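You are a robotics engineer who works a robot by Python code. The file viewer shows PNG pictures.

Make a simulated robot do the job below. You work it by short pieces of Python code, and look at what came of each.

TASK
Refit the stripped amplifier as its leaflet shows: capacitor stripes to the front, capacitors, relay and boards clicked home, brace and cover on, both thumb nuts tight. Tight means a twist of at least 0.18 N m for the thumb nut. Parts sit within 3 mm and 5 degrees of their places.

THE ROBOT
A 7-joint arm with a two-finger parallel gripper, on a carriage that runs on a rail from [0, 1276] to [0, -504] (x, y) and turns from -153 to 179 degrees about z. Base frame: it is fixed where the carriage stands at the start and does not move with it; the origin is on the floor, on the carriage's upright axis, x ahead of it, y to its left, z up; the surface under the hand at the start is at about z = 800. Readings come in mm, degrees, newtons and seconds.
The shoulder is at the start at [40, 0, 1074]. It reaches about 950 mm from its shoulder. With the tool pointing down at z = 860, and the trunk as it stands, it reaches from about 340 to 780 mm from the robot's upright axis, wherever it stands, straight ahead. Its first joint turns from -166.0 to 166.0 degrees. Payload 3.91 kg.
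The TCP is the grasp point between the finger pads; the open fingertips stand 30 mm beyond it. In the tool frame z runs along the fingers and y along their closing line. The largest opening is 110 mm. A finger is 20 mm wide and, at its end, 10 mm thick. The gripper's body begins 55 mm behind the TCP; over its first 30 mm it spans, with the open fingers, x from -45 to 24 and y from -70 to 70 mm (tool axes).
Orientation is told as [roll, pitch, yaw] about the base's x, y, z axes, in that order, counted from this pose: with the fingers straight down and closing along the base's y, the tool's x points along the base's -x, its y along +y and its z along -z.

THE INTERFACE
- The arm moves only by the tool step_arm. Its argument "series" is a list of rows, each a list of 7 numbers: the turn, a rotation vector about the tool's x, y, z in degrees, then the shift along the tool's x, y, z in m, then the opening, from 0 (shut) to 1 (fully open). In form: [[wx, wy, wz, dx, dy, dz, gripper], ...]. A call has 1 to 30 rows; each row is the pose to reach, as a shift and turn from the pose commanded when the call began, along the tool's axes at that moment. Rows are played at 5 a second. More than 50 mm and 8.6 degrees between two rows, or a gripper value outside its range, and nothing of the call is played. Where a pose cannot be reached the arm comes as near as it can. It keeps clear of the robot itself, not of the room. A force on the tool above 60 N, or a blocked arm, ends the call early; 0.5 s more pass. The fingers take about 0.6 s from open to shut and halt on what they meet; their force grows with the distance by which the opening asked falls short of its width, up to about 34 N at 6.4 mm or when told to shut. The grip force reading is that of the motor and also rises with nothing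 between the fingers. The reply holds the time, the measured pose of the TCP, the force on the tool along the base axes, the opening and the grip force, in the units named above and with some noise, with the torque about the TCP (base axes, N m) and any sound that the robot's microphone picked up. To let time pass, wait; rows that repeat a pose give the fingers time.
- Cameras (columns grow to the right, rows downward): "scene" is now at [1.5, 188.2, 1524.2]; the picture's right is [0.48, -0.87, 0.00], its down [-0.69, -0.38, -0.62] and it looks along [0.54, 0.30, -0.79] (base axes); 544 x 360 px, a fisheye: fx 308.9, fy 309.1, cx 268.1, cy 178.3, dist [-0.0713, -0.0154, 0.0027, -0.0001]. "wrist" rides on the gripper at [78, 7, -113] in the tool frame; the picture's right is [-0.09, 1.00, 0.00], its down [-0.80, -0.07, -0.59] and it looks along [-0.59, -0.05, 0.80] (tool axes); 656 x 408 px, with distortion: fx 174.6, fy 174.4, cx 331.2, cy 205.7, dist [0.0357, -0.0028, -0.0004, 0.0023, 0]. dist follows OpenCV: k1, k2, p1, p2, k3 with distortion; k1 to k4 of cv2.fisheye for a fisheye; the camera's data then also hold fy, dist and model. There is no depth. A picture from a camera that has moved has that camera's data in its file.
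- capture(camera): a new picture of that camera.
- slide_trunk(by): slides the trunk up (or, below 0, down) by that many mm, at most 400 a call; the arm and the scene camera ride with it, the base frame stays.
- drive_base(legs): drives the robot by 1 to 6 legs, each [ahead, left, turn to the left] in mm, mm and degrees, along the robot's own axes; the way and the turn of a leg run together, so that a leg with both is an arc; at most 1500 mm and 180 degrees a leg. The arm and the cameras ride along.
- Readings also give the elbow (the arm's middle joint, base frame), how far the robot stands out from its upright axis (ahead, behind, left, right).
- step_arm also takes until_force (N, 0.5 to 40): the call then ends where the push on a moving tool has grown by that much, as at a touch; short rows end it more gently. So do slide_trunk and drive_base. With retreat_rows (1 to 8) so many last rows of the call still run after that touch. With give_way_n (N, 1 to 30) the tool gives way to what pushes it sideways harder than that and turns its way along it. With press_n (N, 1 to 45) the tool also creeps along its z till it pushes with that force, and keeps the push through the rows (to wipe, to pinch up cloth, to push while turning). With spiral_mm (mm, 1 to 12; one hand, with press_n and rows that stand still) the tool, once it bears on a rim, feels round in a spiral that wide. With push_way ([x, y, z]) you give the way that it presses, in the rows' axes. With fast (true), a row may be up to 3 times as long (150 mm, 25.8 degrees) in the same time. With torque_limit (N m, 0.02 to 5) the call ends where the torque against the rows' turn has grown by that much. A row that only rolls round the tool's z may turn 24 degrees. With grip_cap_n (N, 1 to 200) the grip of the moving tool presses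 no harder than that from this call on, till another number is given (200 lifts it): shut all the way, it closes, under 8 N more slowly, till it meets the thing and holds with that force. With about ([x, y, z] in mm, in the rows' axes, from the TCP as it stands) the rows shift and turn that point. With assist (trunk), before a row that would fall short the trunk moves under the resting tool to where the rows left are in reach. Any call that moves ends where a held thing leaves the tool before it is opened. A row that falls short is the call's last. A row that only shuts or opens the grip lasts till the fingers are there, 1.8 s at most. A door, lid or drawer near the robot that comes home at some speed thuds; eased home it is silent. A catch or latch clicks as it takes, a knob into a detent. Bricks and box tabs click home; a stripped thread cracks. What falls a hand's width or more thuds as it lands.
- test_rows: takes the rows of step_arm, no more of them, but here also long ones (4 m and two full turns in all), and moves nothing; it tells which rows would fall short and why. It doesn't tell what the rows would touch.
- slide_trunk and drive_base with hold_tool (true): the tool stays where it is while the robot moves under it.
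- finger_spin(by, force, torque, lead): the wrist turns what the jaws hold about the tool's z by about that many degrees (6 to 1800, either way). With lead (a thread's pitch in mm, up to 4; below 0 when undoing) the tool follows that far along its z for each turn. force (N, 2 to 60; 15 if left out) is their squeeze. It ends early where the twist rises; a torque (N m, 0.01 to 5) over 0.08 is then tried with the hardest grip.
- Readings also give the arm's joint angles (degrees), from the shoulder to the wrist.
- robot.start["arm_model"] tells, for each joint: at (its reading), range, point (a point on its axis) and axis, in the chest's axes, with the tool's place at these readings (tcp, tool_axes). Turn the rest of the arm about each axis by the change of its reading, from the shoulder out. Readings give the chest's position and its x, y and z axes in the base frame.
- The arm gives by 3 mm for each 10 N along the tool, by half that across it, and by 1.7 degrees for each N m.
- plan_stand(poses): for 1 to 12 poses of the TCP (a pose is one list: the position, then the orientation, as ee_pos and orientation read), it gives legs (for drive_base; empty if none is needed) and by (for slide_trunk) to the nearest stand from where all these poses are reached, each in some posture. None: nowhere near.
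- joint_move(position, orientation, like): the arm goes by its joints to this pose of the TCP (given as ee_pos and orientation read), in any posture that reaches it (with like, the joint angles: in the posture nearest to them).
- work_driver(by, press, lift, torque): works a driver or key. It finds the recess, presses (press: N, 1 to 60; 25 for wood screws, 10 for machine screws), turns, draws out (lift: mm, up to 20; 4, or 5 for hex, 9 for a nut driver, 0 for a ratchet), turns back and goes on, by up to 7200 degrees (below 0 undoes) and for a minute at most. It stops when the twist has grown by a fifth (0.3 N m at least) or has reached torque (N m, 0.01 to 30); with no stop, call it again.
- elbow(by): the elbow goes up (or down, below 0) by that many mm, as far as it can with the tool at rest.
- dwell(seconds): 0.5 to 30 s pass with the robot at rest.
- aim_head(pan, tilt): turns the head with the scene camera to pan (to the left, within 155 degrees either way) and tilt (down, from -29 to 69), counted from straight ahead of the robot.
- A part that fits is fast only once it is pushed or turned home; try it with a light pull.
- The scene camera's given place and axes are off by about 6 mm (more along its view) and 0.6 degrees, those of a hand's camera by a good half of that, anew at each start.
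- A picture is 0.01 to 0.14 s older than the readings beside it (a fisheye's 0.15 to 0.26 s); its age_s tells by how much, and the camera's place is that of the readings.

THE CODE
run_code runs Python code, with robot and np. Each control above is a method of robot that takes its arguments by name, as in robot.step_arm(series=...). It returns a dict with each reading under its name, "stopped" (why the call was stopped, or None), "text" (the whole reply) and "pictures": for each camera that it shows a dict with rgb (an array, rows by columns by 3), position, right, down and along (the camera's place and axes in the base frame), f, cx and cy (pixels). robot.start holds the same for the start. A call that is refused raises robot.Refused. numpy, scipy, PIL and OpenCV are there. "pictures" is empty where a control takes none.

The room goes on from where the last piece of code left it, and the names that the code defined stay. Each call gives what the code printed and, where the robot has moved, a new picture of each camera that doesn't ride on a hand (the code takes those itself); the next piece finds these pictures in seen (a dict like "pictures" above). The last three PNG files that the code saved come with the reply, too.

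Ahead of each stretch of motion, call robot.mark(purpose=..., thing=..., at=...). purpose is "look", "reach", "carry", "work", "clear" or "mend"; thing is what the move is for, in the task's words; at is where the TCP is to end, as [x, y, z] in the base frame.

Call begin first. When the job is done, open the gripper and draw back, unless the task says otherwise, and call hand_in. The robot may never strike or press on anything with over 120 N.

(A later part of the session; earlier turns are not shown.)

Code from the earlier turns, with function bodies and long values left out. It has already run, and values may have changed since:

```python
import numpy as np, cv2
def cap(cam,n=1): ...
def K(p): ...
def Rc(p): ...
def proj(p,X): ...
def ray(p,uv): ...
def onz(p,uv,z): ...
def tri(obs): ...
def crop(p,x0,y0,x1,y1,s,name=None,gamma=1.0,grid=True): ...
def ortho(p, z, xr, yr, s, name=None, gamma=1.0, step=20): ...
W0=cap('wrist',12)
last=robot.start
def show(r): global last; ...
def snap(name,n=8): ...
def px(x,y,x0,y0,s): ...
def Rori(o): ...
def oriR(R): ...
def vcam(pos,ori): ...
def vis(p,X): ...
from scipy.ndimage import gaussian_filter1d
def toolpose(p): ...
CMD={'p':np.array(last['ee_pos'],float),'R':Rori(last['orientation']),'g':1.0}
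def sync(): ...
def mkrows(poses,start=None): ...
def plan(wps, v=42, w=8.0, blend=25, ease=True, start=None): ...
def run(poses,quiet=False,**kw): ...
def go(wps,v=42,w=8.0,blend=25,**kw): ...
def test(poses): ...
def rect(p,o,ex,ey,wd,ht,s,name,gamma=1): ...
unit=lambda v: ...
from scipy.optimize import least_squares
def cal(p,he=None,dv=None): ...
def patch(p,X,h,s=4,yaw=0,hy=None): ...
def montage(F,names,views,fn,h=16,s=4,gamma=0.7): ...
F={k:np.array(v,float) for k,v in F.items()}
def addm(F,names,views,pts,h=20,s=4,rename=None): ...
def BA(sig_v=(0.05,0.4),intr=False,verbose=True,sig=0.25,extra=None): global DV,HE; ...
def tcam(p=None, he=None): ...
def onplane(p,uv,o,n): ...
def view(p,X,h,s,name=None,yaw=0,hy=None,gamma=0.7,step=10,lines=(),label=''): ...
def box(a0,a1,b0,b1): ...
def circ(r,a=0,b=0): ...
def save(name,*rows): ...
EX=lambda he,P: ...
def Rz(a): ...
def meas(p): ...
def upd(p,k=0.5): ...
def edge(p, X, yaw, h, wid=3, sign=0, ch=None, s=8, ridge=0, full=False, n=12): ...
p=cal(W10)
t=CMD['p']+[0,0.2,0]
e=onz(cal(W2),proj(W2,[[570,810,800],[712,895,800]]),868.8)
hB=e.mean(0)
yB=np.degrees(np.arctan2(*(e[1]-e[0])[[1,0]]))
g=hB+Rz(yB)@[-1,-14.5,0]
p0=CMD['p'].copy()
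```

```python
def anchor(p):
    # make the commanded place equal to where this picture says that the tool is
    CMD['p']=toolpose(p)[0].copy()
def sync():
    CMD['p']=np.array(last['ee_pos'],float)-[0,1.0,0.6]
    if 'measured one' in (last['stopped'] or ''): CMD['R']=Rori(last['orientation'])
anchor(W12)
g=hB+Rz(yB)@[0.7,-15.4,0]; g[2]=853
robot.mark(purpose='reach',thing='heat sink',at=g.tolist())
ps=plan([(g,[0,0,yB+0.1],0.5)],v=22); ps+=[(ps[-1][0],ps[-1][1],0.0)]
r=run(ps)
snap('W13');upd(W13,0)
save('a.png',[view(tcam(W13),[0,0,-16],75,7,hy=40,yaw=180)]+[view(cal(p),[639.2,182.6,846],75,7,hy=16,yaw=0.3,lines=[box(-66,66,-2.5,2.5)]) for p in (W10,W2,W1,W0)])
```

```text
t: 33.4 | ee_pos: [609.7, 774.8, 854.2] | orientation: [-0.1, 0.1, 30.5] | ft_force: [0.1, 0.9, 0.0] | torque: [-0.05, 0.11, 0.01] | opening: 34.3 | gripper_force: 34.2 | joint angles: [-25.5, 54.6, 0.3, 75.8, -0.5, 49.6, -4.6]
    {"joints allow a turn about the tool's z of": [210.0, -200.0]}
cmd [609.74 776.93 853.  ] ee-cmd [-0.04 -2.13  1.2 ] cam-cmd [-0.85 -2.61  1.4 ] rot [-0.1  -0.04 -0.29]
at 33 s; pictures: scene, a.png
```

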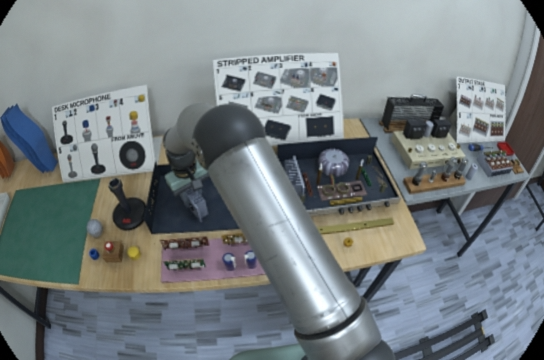

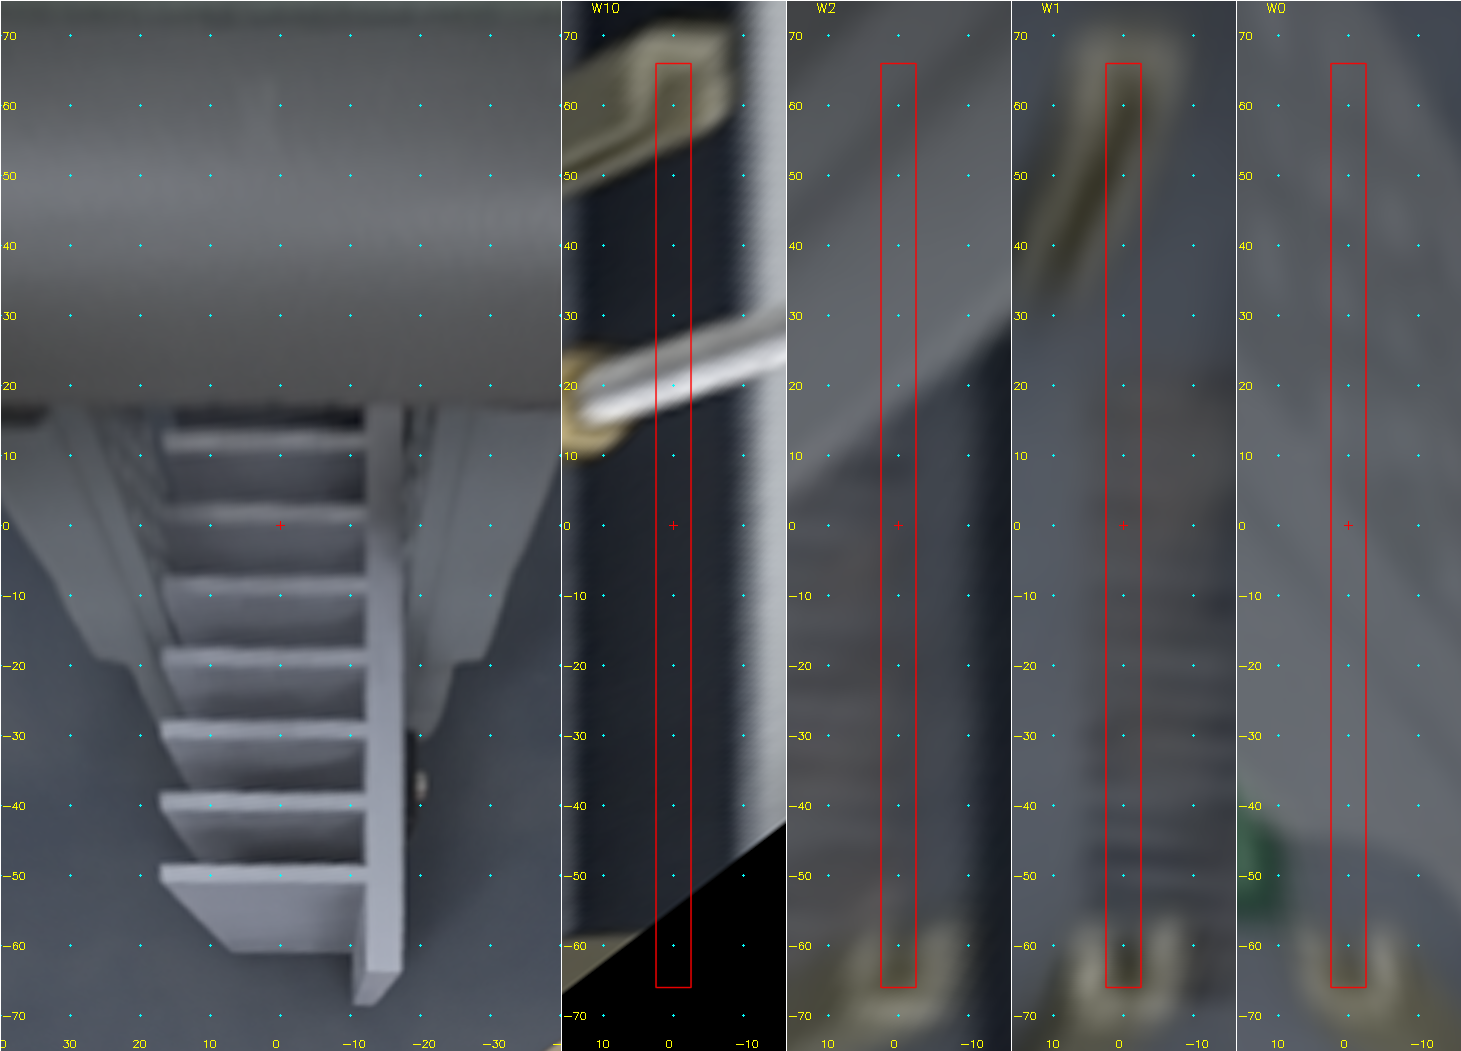

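```python
upd(W13,0.6)
t=np.array([637.0,167.3,903])
robot.mark(purpose='carry',thing='heat sink',at=[637,167.3,863])
r=go([([610,770,980],[0,0,28]),([637,167.3,980],[0,0,0.25]),(t,)],v=36,w=7,blend=[50,28])
snap('W14');upd(W14,0.0)
crop(W14,160,30,656,240,3,'a.png',gamma=0.7)
view(tcam(W14),[0,0,-16],75,7,'b.png',hy=40,yaw=180)
view(cal(W14),[573,181.9,846],30,14,'c.png',step=5)
```

```text
cmd [609.74 776.93 853.  ] ee-cmd [-0.04 -2.13  1.2 ] cam-cmd [-0.85 -2.61  1.4 ] rot [-0.1  -0.04 -0.29]
t: 39.0 | ee_pos: [636.1, 165.7, 903.5] | orientation: [0.1, -0.3, 0.5] | ft_force: [0.2, -0.4, -2.3] | torque: [-0.02, 0.03, -0.02] | opening: 34.4 | gripper_force: 33.9 | joint angles: [25.5, 59.3, -8.2, 57.8, 8.1, 63.1, -33.9]
    {"joints allow a turn about the tool's z of": [220.0, -160.0]}
cmd [637.  167.3 903. ] ee-cmd [-0.9 -1.6  0.5] cam-cmd [ 1.3  -1.75 -0.22] rot [ 0.07 -0.36  0.24]
at 39 s; pictures: scene, a.png, b.png, c.png
```

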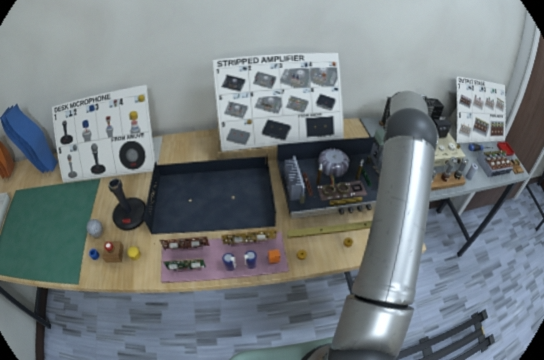

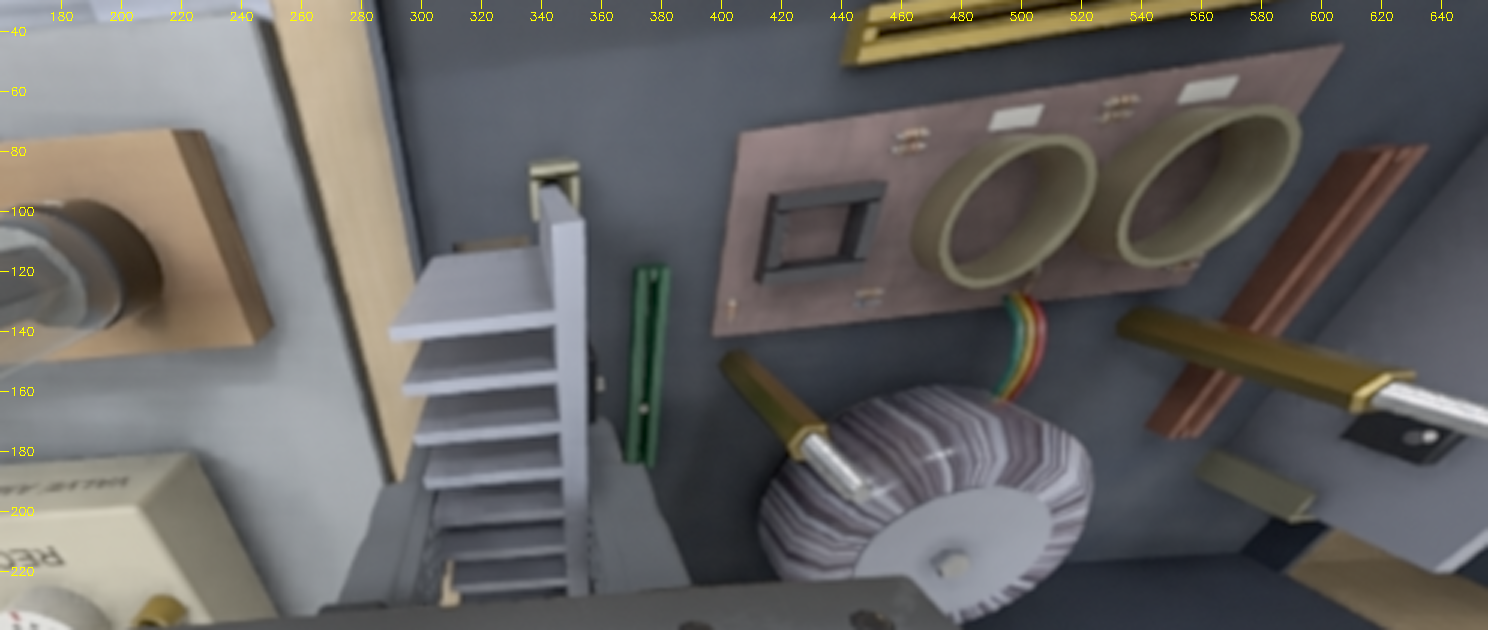

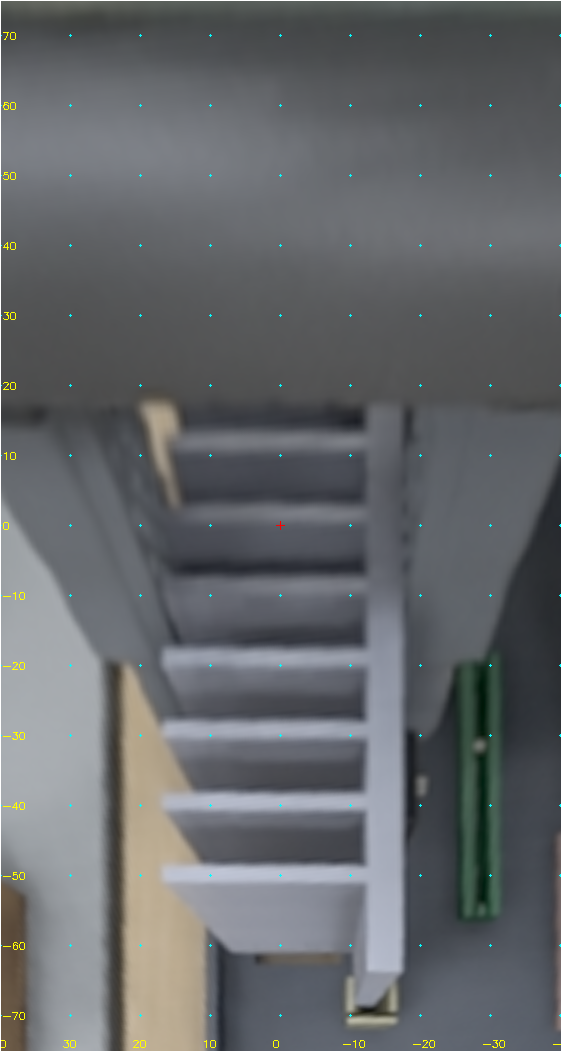

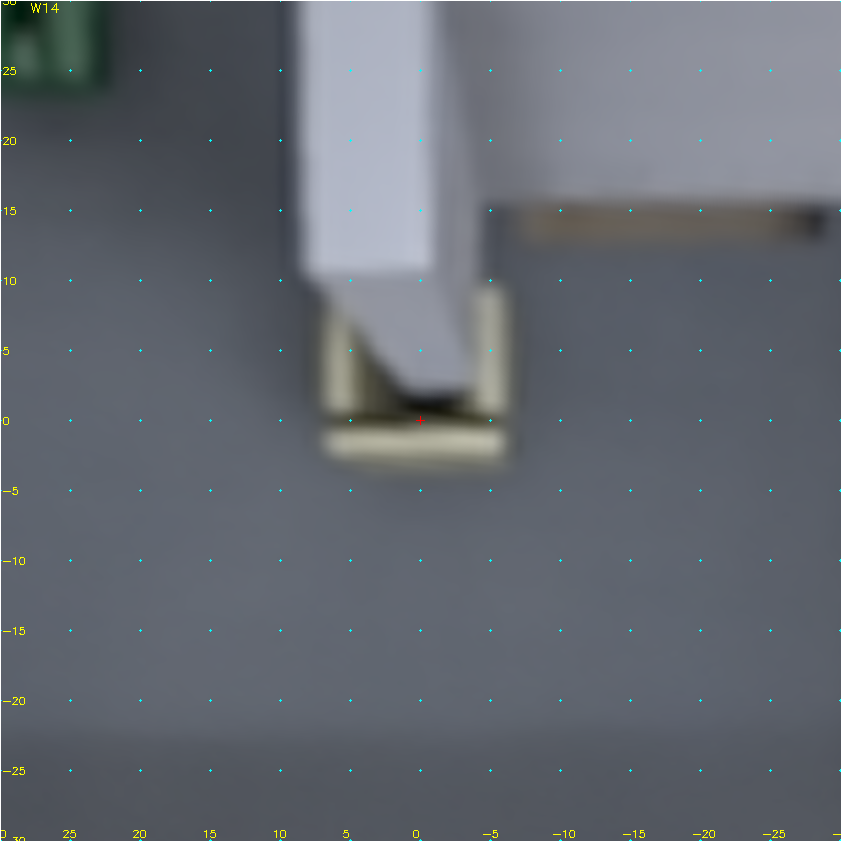

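```python
p=cal(W14)
a1=edge(p,[605,183,919],0,28); a2=edge(p,[569,315,816.5],90,65); print(a1,a2)
dyaw=float(np.clip(a2[1]-a1[1],-0.5,0.5))
t=CMD['p']+[-0.4,1.9+66*np.radians(dyaw),-3]; R=Rz(dyaw)@CMD['R']
t2=t.copy(); t2[2]=857
ps=[(t,R,0)]+plan([(t2,)],v=5,start=(t,R,0))
r=run(ps,until_force=7)
snap('W15');upd(W15,0.5)
crop(W15,160,30,656,240,3,'a.png',gamma=0.7)
```

```text
[-0.28  0.41  0.03] [-0.31  0.44  0.02]
t: 42.0 | ee_pos: [636.2, 169.2, 863.8] | orientation: [0.0, -0.2, 0.4] | ft_force: [-0.1, 0.1, -2.6] | torque: [-0.05, -0.02, -0.04] | opening: 34.4 | gripper_force: 34.1 | joint angles: [25.4, 62.3, -7.9, 58.2, 8.2, 59.9, -33.7]
    {'stopped': "stopped in row 12: the force on the tool changed by as much as was asked; the commanded pose now lies on the row's line, as far along as the tool got", "joints allow a turn about the tool's z of": [230.0, -160.0], 'stopped in row 12': "the force on the tool changed by as much as was asked; the commanded pose now lies on the row's line, as far along as the tool got"}
STOPPED stopped in row 12: the force on the tool changed by as much as was asked; the commanded pose now lies on the row's line, as far along as the tool got
cmd [636.2 168.2 863.2] ee-cmd [0.  1.  0.6] cam-cmd [0.95 0.35 1.34] rot [ 0.04 -0.23  0.14]
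at 42 s; pictures: scene, a.png
```

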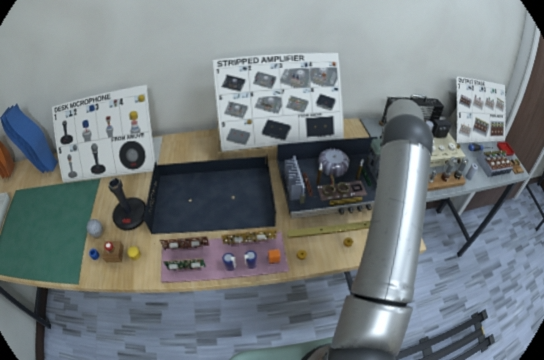

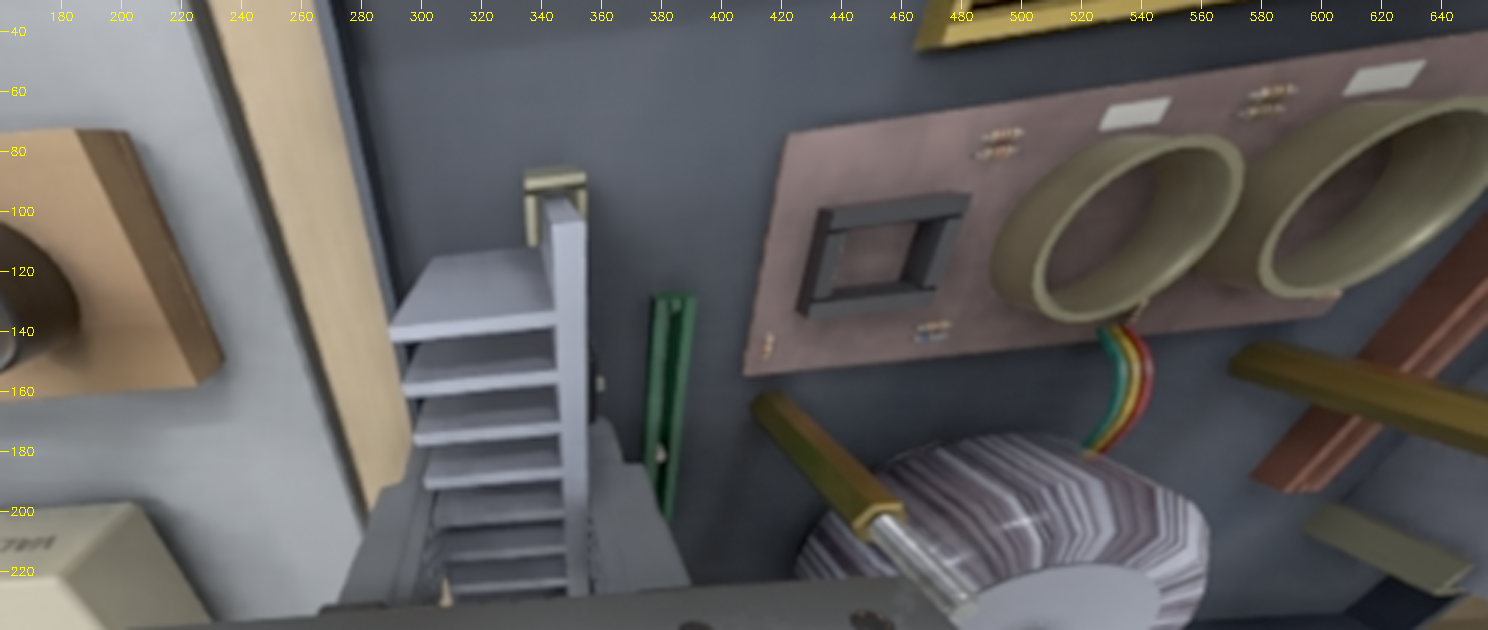

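```python
F.update({k:np.array(v,float) for k,v in {'r1':[596,363.5,831],'r2':[596,315.5,831],'p1':[567,392,816.5],'p2':[568,239.5,816.5],'p3':[625.5,392,816.5],'p4':[626.5,239.5,816.5],
 'kg':[654,215,819],'rs':[596,266,826],'s1':[640,387,905],'s2':[641,249,905],'sh1':[640,387,878],'sh2':[641,249,878],'tb':[700,318,870]}.items()})
V=['W1','W10','W11','W14','W15']; N1=['m1','m2','p1','p2','p3','p4','kr','kg','ky','g1','g3']; N2=['r1','r2','rs','s1','s2','sh1','sh2','tb']
montage(F,N1,V,'a.png',h=10,s=7);montage(F,N2,V,'b.png',h=24,s=4)
```

```text
at 42 s; pictures: a.png, b.png
```

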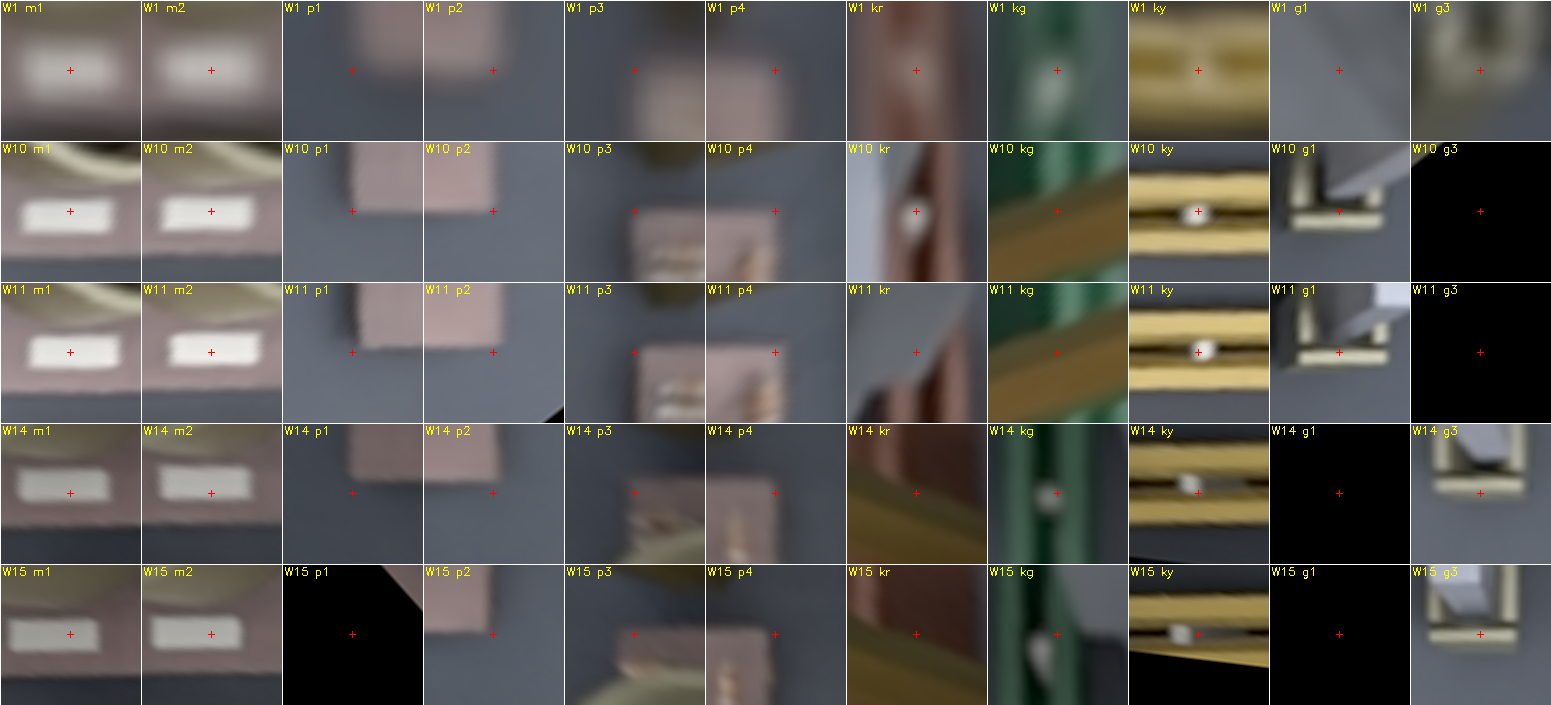

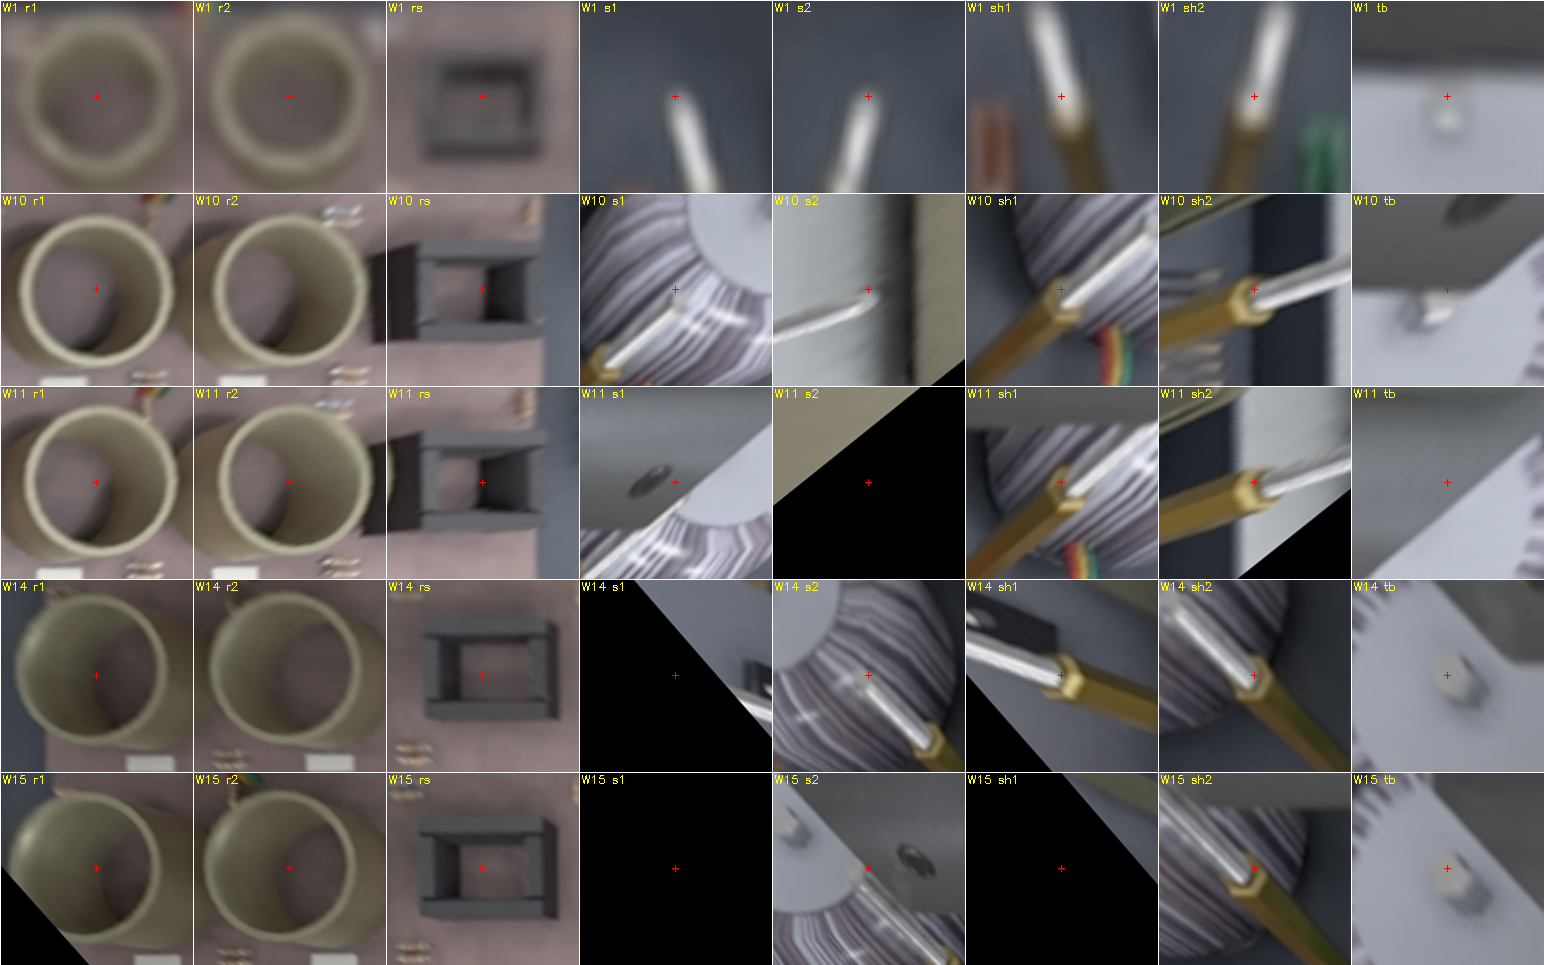

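```python
addm(F,N1,V,[(68,216),(74.5,352),(63.5,485.5),(54,635),(207.5,213.5),(214.5,349.5),(205.5,483),(197,633),(352,212),(359,348),(350,483),(494,209),(501,345),(500,481),(489,632),
 (634,210),(639,347),(628,478),(619,628),(777,210),(786,346),(776,480),(768,628),(915.5,217),(1051,89),(1049,497),(1042,651),(1195.5,214),(1204,350),(1189,483.5),(1180.5,633.5),(1337,220.5),(1343.5,357),(1479,485),(1473,635)],h=10,s=7)
addm(F,N2,V,[(99,99),(97.5,290.5),(101.5,481.5),(92,670),(86,867),(291,96.5),(291,289.5),(295.5,480.5),(286,668),(280,866),(483,104),(480,291),(484,482),(485,668),(481,866),
 (683,103),(677,304),(867,105),(872,301),(864,683),(858,879),(1070,120),(1064,304),(1070,495),(1062,681),(1252,121),(1255,303),(1262,493),(1254,682),(1247,880),(1447,119),(1450,678),(1446,875),(1440,302)],h=24,s=4)
HE,DV,P=BA(sig_v=(0.06,0.6),extra=EX,sig=0.3);F.update(P); print(tcam()['position'])
save('a.png',*[[view(cal(p),F[n],22,8,step=5,lines=[circ(15)]) for p in (W1,W2,W3,W7)] for n in ('c1','c2')])
```

```text
cost 52.2295420134907 he [-0.21 -0.1   0.29  1.3   0.31  3.68] sd [0.1  0.07 0.08 0.52 0.67 0.77]
W0 [ 0.06 -0.02  0.03  0.22  0.35  0.36] rms px 0.16
W1 [-0.02 -0.04 -0.04  0.02  0.17  0.28] rms px 0.25
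W10 [ 0.02 -0.04 -0.05  0.36 -0.54 -0.02] rms px 0.15
W11 [ 0.01  0.03 -0.02 -0.01  0.39 -0.04] rms px 0.15
W14 [-0.02  0.02  0.01 -0.8   0.54 -0.33] rms px 0.17
W15 [-0.03  0.01  0.03  0.51 -0.66 -0.24] rms px 0.18
W2 [-0.01 -0.    0.06  0.03 -0.14 -0.02] rms px 0.1
W3 [-0.03  0.04 -0.01 -0.35 -0.72  0.63] rms px 0.14
W4 [ 0.03 -0.03 -0.02 -0.07  0.5  -0.75] rms px 0.08
be1 [460.82 514.01 807.96] [0.45 0.44 0.71]
bh1 [468.69 417.39 808.75] [0.46 0.49 0.68]
bh2 [464.06 281.85 808.77] [0.55 0.6  0.96]
c1 [389.79 624.11 856.03] [0.52 0.69 1.05]
c2 [389.87 679.94 856.37] [0.56 0.9  1.17]
cv [506.2  543.09 800.48] [0.47 0.57 0.84]
fp [520.05 496.69 838.12] [0.54 0.48 1.03]
g1 [568.76 452.71 846.15] [0.41 0.46 0.82]
g3 [570.72 182.87 845.89] [0.58 0.6  1.05]
hA1 [656.   594.33 869.35] [0.53 0.53 0.87]
hA2 [560.72 685.44 868.84] [0.56 0.69 0.93]
kg [652.05 216.81 818.8 ] [1.07 0.7  1.82]
kr [656.58 419.74 818.58] [0.81 0.59 1.57]
ky [551.45 343.68 820.21] [0.44 0.48 0.77]
m1 [573.74 363.72 816.47] [0.44 0.48 0.77]
m2 [574.03 315.85 816.38] [0.46 0.5  0.79]
n1 [413.37 352.24 816.33] [0.49 0.58 0.85]
n2 [397.77 488.86 816.45] [0.48 0.46 0.79]
p1 [567.64 392.1  816.18] [0.43 0.48 0.78]
p2 [569.08 239.48 815.84] [0.53 0.56 0.85]
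p3 [626.23 392.36 816.45] [0.46 0.51 0.8 ]
p4 [627.39 239.85 816.55] [0.56 0.58 0.88]
r1 [596.14 363.72 831.29] [0.44 0.49 0.78]
r2 [596.5  315.87 831.41] [0.47 0.51 0.8 ]
rs [596.67 265.81 825.06] [0.52 0.54 0.84]
s1 [637.39 385.99 903.93] [0.7  0.71 1.05]
s2 [637.55 250.18 905.19] [0.57 0.58 0.86]
sh1 [636.75 386.08 877.64] [0.47 0.52 0.8 ]
sh2 [637.81 249.7  878.02] [0.55 0.58 0.86]
sp1 [455.01 450.68 799.97] [0.45 0.48 0.66]
sp2 [380.06 379.56 800.24] [0.5  0.55 0.64]
sp3 [487.92 504.24 800.06] [0.44 0.44 0.65]
tb [698.65 318.57 868.62] [0.59 0.59 0.88]
tc [341.91 104.7  797.24] [0.71 0.72 1.13]
[  75.45    8.08 -110.23]
at 42 s; pictures: a.png
```

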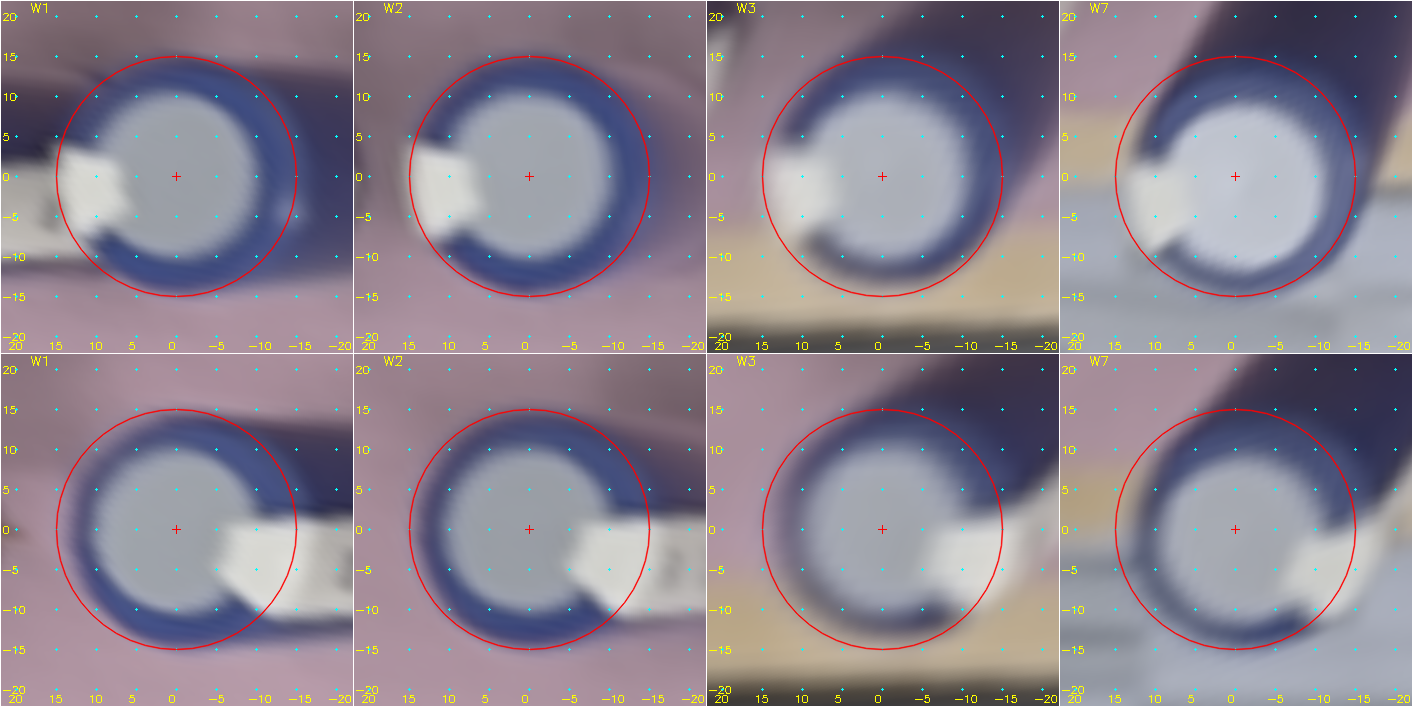

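```python
robot.mark(purpose='clear',thing='heat sink',at=[636,168,950])
p0=CMD['p'].copy()
run([(p0,CMD['R'],0.46)])
g=F['c1'].copy()
robot.mark(purpose='reach',thing='capacitor',at=[g[0],g[1],857])
r=go([([p0[0],p0[1],960],None,0.46),([g[0],g[1],945],[0,0,-74],0.46),([g[0],g[1],897],[0,0,-79])],blend=[35,28])
snap('W16');upd(W16,0.3);snap('S16')
view(cal(W16),F['c1'],22,16,'a.png',step=5,yaw=-79,lines=[circ(15),circ(10)])
crop(W16,0,0,656,408,2,'b.png',gamma=0.7)
rect(tcam(W7),np.array([10,-40,-60.]),np.array([0,1.,0]),np.array([0,0,1.]),80,100,8,'c.png',0.7)
```

```text
t: 42.5 | ee_pos: [636.4, 169.2, 864.1] | orientation: [-0.1, -0.2, 0.4] | ft_force: [-0.1, 0.3, -0.1] | torque: [0.01, -0.01, -0.01] | opening: 50.3 | gripper_force: 0.1 | joint angles: [25.4, 62.4, -7.9, 58.2, 8.2, 59.9, -33.7]
    {'mean force': [-0.17, -0.09, -0.82], "joints allow a turn about the tool's z of": [230.0, -160.0]}
t: 46.6 | ee_pos: [390.8, 623.8, 898.2] | orientation: [-0.3, 0.0, -78.9] | ft_force: [0.0, -0.3, 0.8] | torque: [0.01, -0.02, -0.05] | opening: 50.3 | gripper_force: 0.0 | joint angles: [-36.5, 23.9, -19.6, 131.5, 17.4, 27.3, 81.8]
    {"joints allow a turn about the tool's z of": [130.0, -330.0]}
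cmd [389.79 624.11 897.  ] ee-cmd [ 1.01 -0.31  1.2 ] cam-cmd [ 2.69 -1.39  1.47] rot [-0.1   0.3   0.11]
at 47 s; pictures: scene, a.png, b.png, c.png
```

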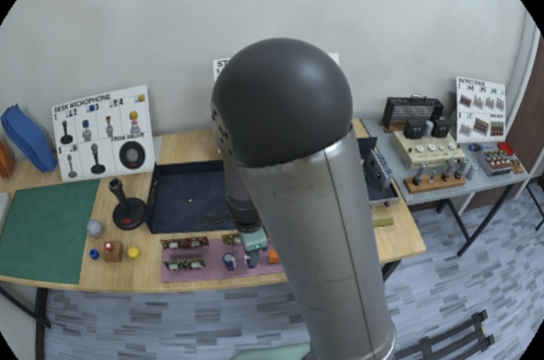

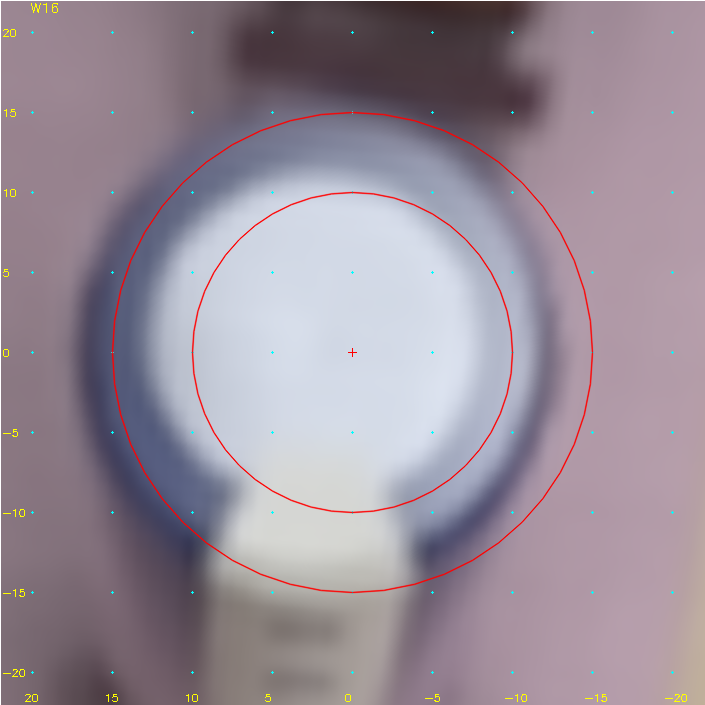

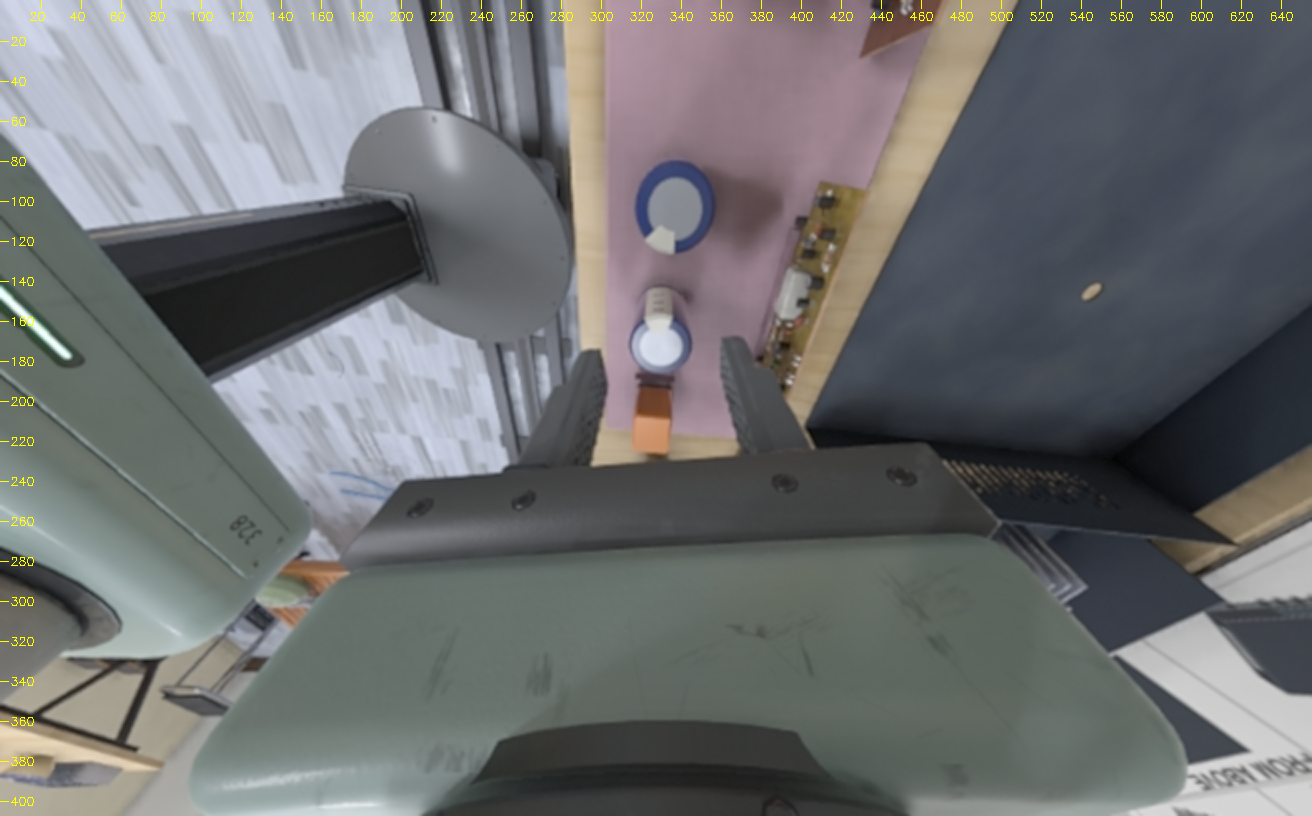

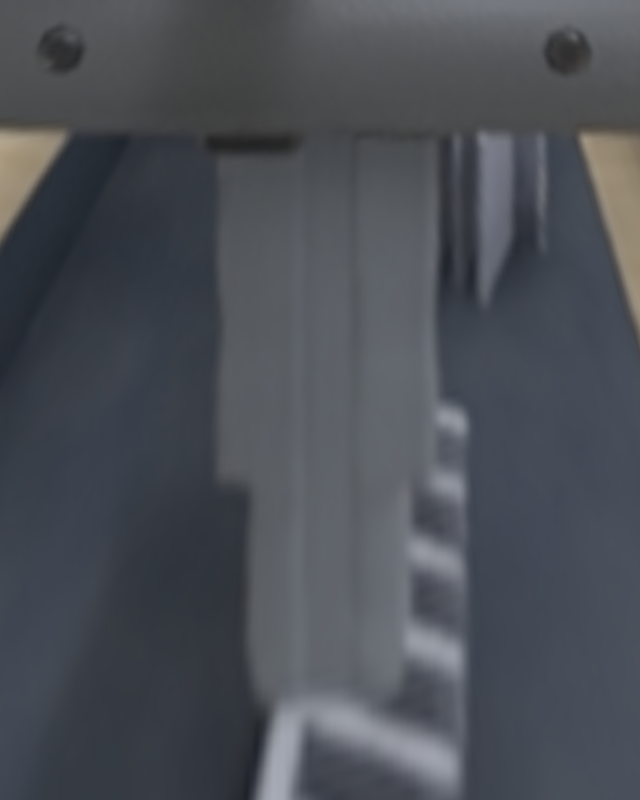

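```python
anchor(W16)
g=F['c1']+Rz(-79)@[1.0,2.4,0]; g[2]=856
robot.mark(purpose='reach',thing='capacitor',at=g.tolist())
ps=plan([(g,[0,0,-79],0.42)],v=20); ps+=[(ps[-1][0],ps[-1][1],0.0)]
r=run(ps)
snap('W17');upd(W17,0.3)
view(tcam(W17),[0,0,0],22,16,'a.png',step=5,yaw=180,lines=[circ(15),circ(10)])
crop(W17,160,30,500,240,4,'b.png',gamma=0.7)
```

```text
t: 48.4 | ee_pos: [390.9, 625.1, 855.1] | orientation: [0.1, 0.0, -78.9] | ft_force: [-0.7, 0.7, 0.0] | torque: [-0.05, 0.01, 0.01] | opening: 29.4 | gripper_force: 34.2 | joint angles: [-32.9, 30.1, -15.0, 132.0, 21.8, 20.1, 78.0]
    {"joints allow a turn about the tool's z of": [140.0, -330.0]}
cmd [392.33 623.58 856.  ] ee-cmd [-1.43  1.52 -0.9 ] cam-cmd [-2.22  2.08 -2.69] rot [-0.03 -0.07  0.13]
at 48 s; pictures: scene, a.png, b.png
```

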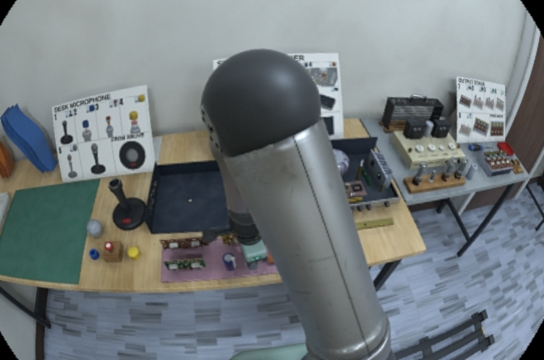

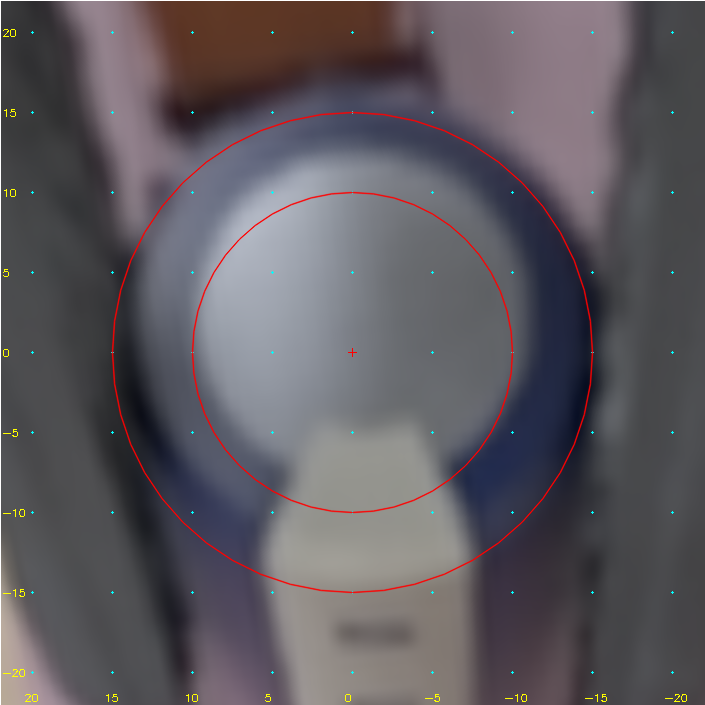

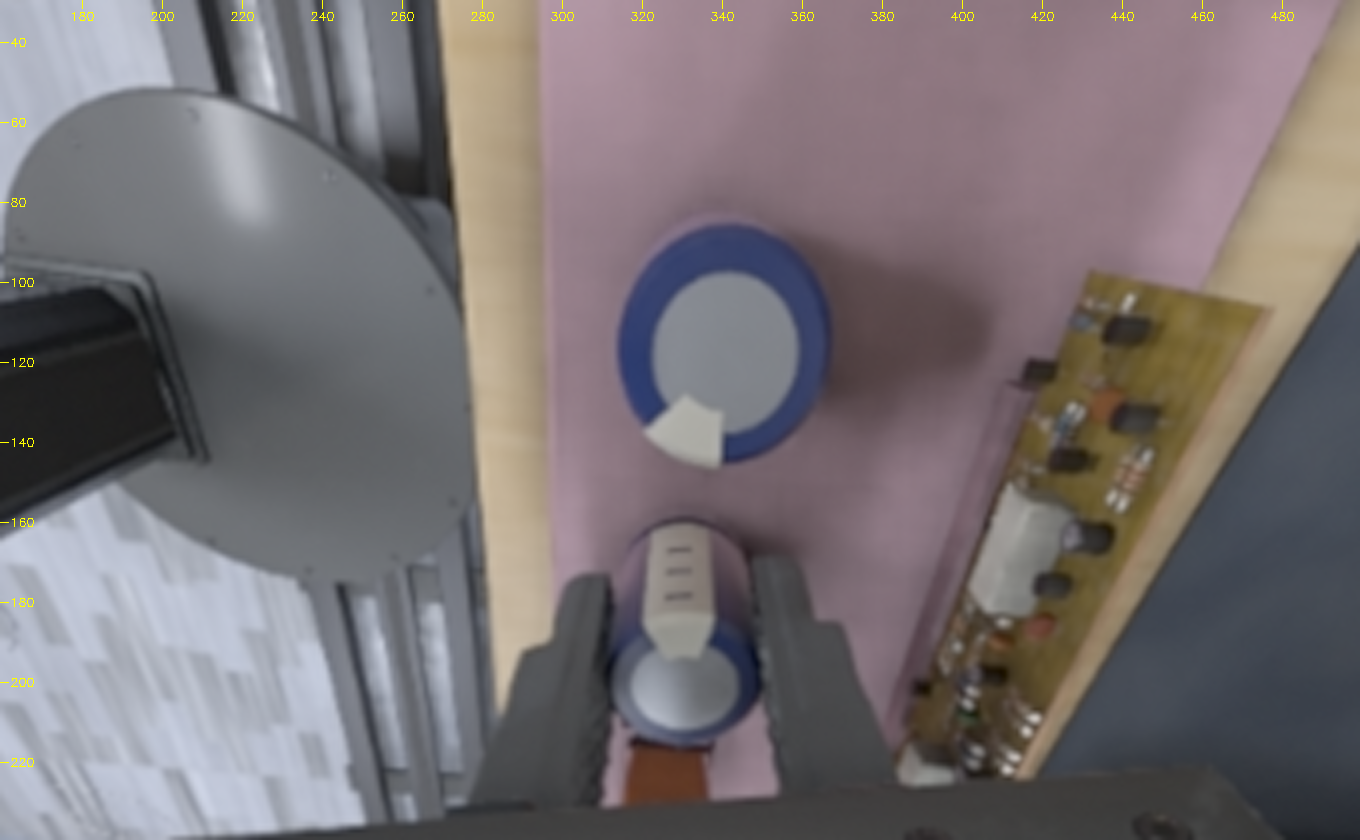

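```python
t=F['r1']+[-1.2,-0.8,0]; t[2]=888
robot.mark(purpose='carry',thing='capacitor',at=[t[0],t[1],868])
p0=CMD['p'].copy()
r=go([([p0[0],p0[1],945],[0,0,-72]),([t[0],t[1],945],[0,0,-3]),(t,[0,0,1.0])],v=36,w=7,blend=[30,28])
snap('W18');upd(W18,0.0)
def rimfit(p,X,r,wid=2.5,ridge=1.0,sign=1,ang=(0,360),edge_=0,ch=None):
    th=np.radians(np.arange(*ang,6)); rr=np.arange(r-wid-3,r+wid+3,0.1)
    Pp=np.stack([X[0]+np.outer(np.cos(th),rr),X[1]+np.outer(np.sin(th),rr),np.full((len(th),len(rr)),X[2])],-1)
    uv=proj(p,Pp.reshape(-1,3)).astype(np.float32).reshape(len(th),len(rr),2)
    c=cv2.remap(p['img'],uv[...,0],uv[...,1],cv2.INTER_CUBIC).astype(float); g=c.mean(2) if ch is None else c@np.array(ch,float)
    d=gaussian_filter1d(g,4,axis=1,order=1)*edge_ if edge_ else -gaussian_filter1d(g,ridge*10,axis=1,order=2,truncate=6,mode='nearest')*sign
    k=np.argmax(d[:,30:-30],1)+30; q=np.c_[np.cos(th),np.sin(th)]*rr[k][:,None]
    so=least_squares(lambda x:np.hypot(*(q-x[:2]).T)-x[2],[0,0,r],loss='cauchy',f_scale=0.2)
    return np.r_[so.x,np.median(np.abs(so.fun))]
p=cal(W18); tp,tR=toolpose(W18)
print('top in tool',rimfit(tcam(W18),[-1.2,0.8,-1.5],10.3,edge_=-1,ang=(50,310)),'was',rimfit(tcam(W17),[-1.2,0.8,-1.5],10.3,edge_=-1,ang=(50,310)))
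print('ring',rimfit(p,F['r1'],17.8,ang=(80,280)))
print('cap bottom - ring',tp+tR@[-1.2,0.8,50.5]-F['r1'])
save('a.png',[view(p,F['r1'],30,10,step=5,lines=[circ(17.8)]),view(tcam(W18),[-1.2,0.8,50.5],30,10,step=5,yaw=180,lines=[circ(15)])])
crop(W18,160,30,500,240,4,'b.png',gamma=0.7)
```

```text
t: 52.1 | ee_pos: [594.0, 363.1, 887.6] | orientation: [0.0, 0.0, 1.0] | ft_force: [0.4, 0.8, 0.1] | torque: [-0.02, -0.01, 0.0] | opening: 29.4 | gripper_force: 33.8 | joint angles: [9.3, 44.0, -6.6, 91.5, 6.3, 44.8, -19.6]
    {"joints allow a turn about the tool's z of": [230.0, -200.0]}
cmd [594.94 362.92 888.  ] ee-cmd [-0.94  0.18 -0.4 ] cam-cmd [-1.42  0.61 -1.61] rot [-0.08 -0.03  0.03]
top in tool [ 0.17 -0.02 10.22  0.05] was [ 0.11  0.01 10.2   0.04]
ring [-0.37  0.43 17.8   0.09]
cap bottom - ring [-1.39  0.5   4.6 ]
at 52 s; pictures: scene, a.png, b.png
```

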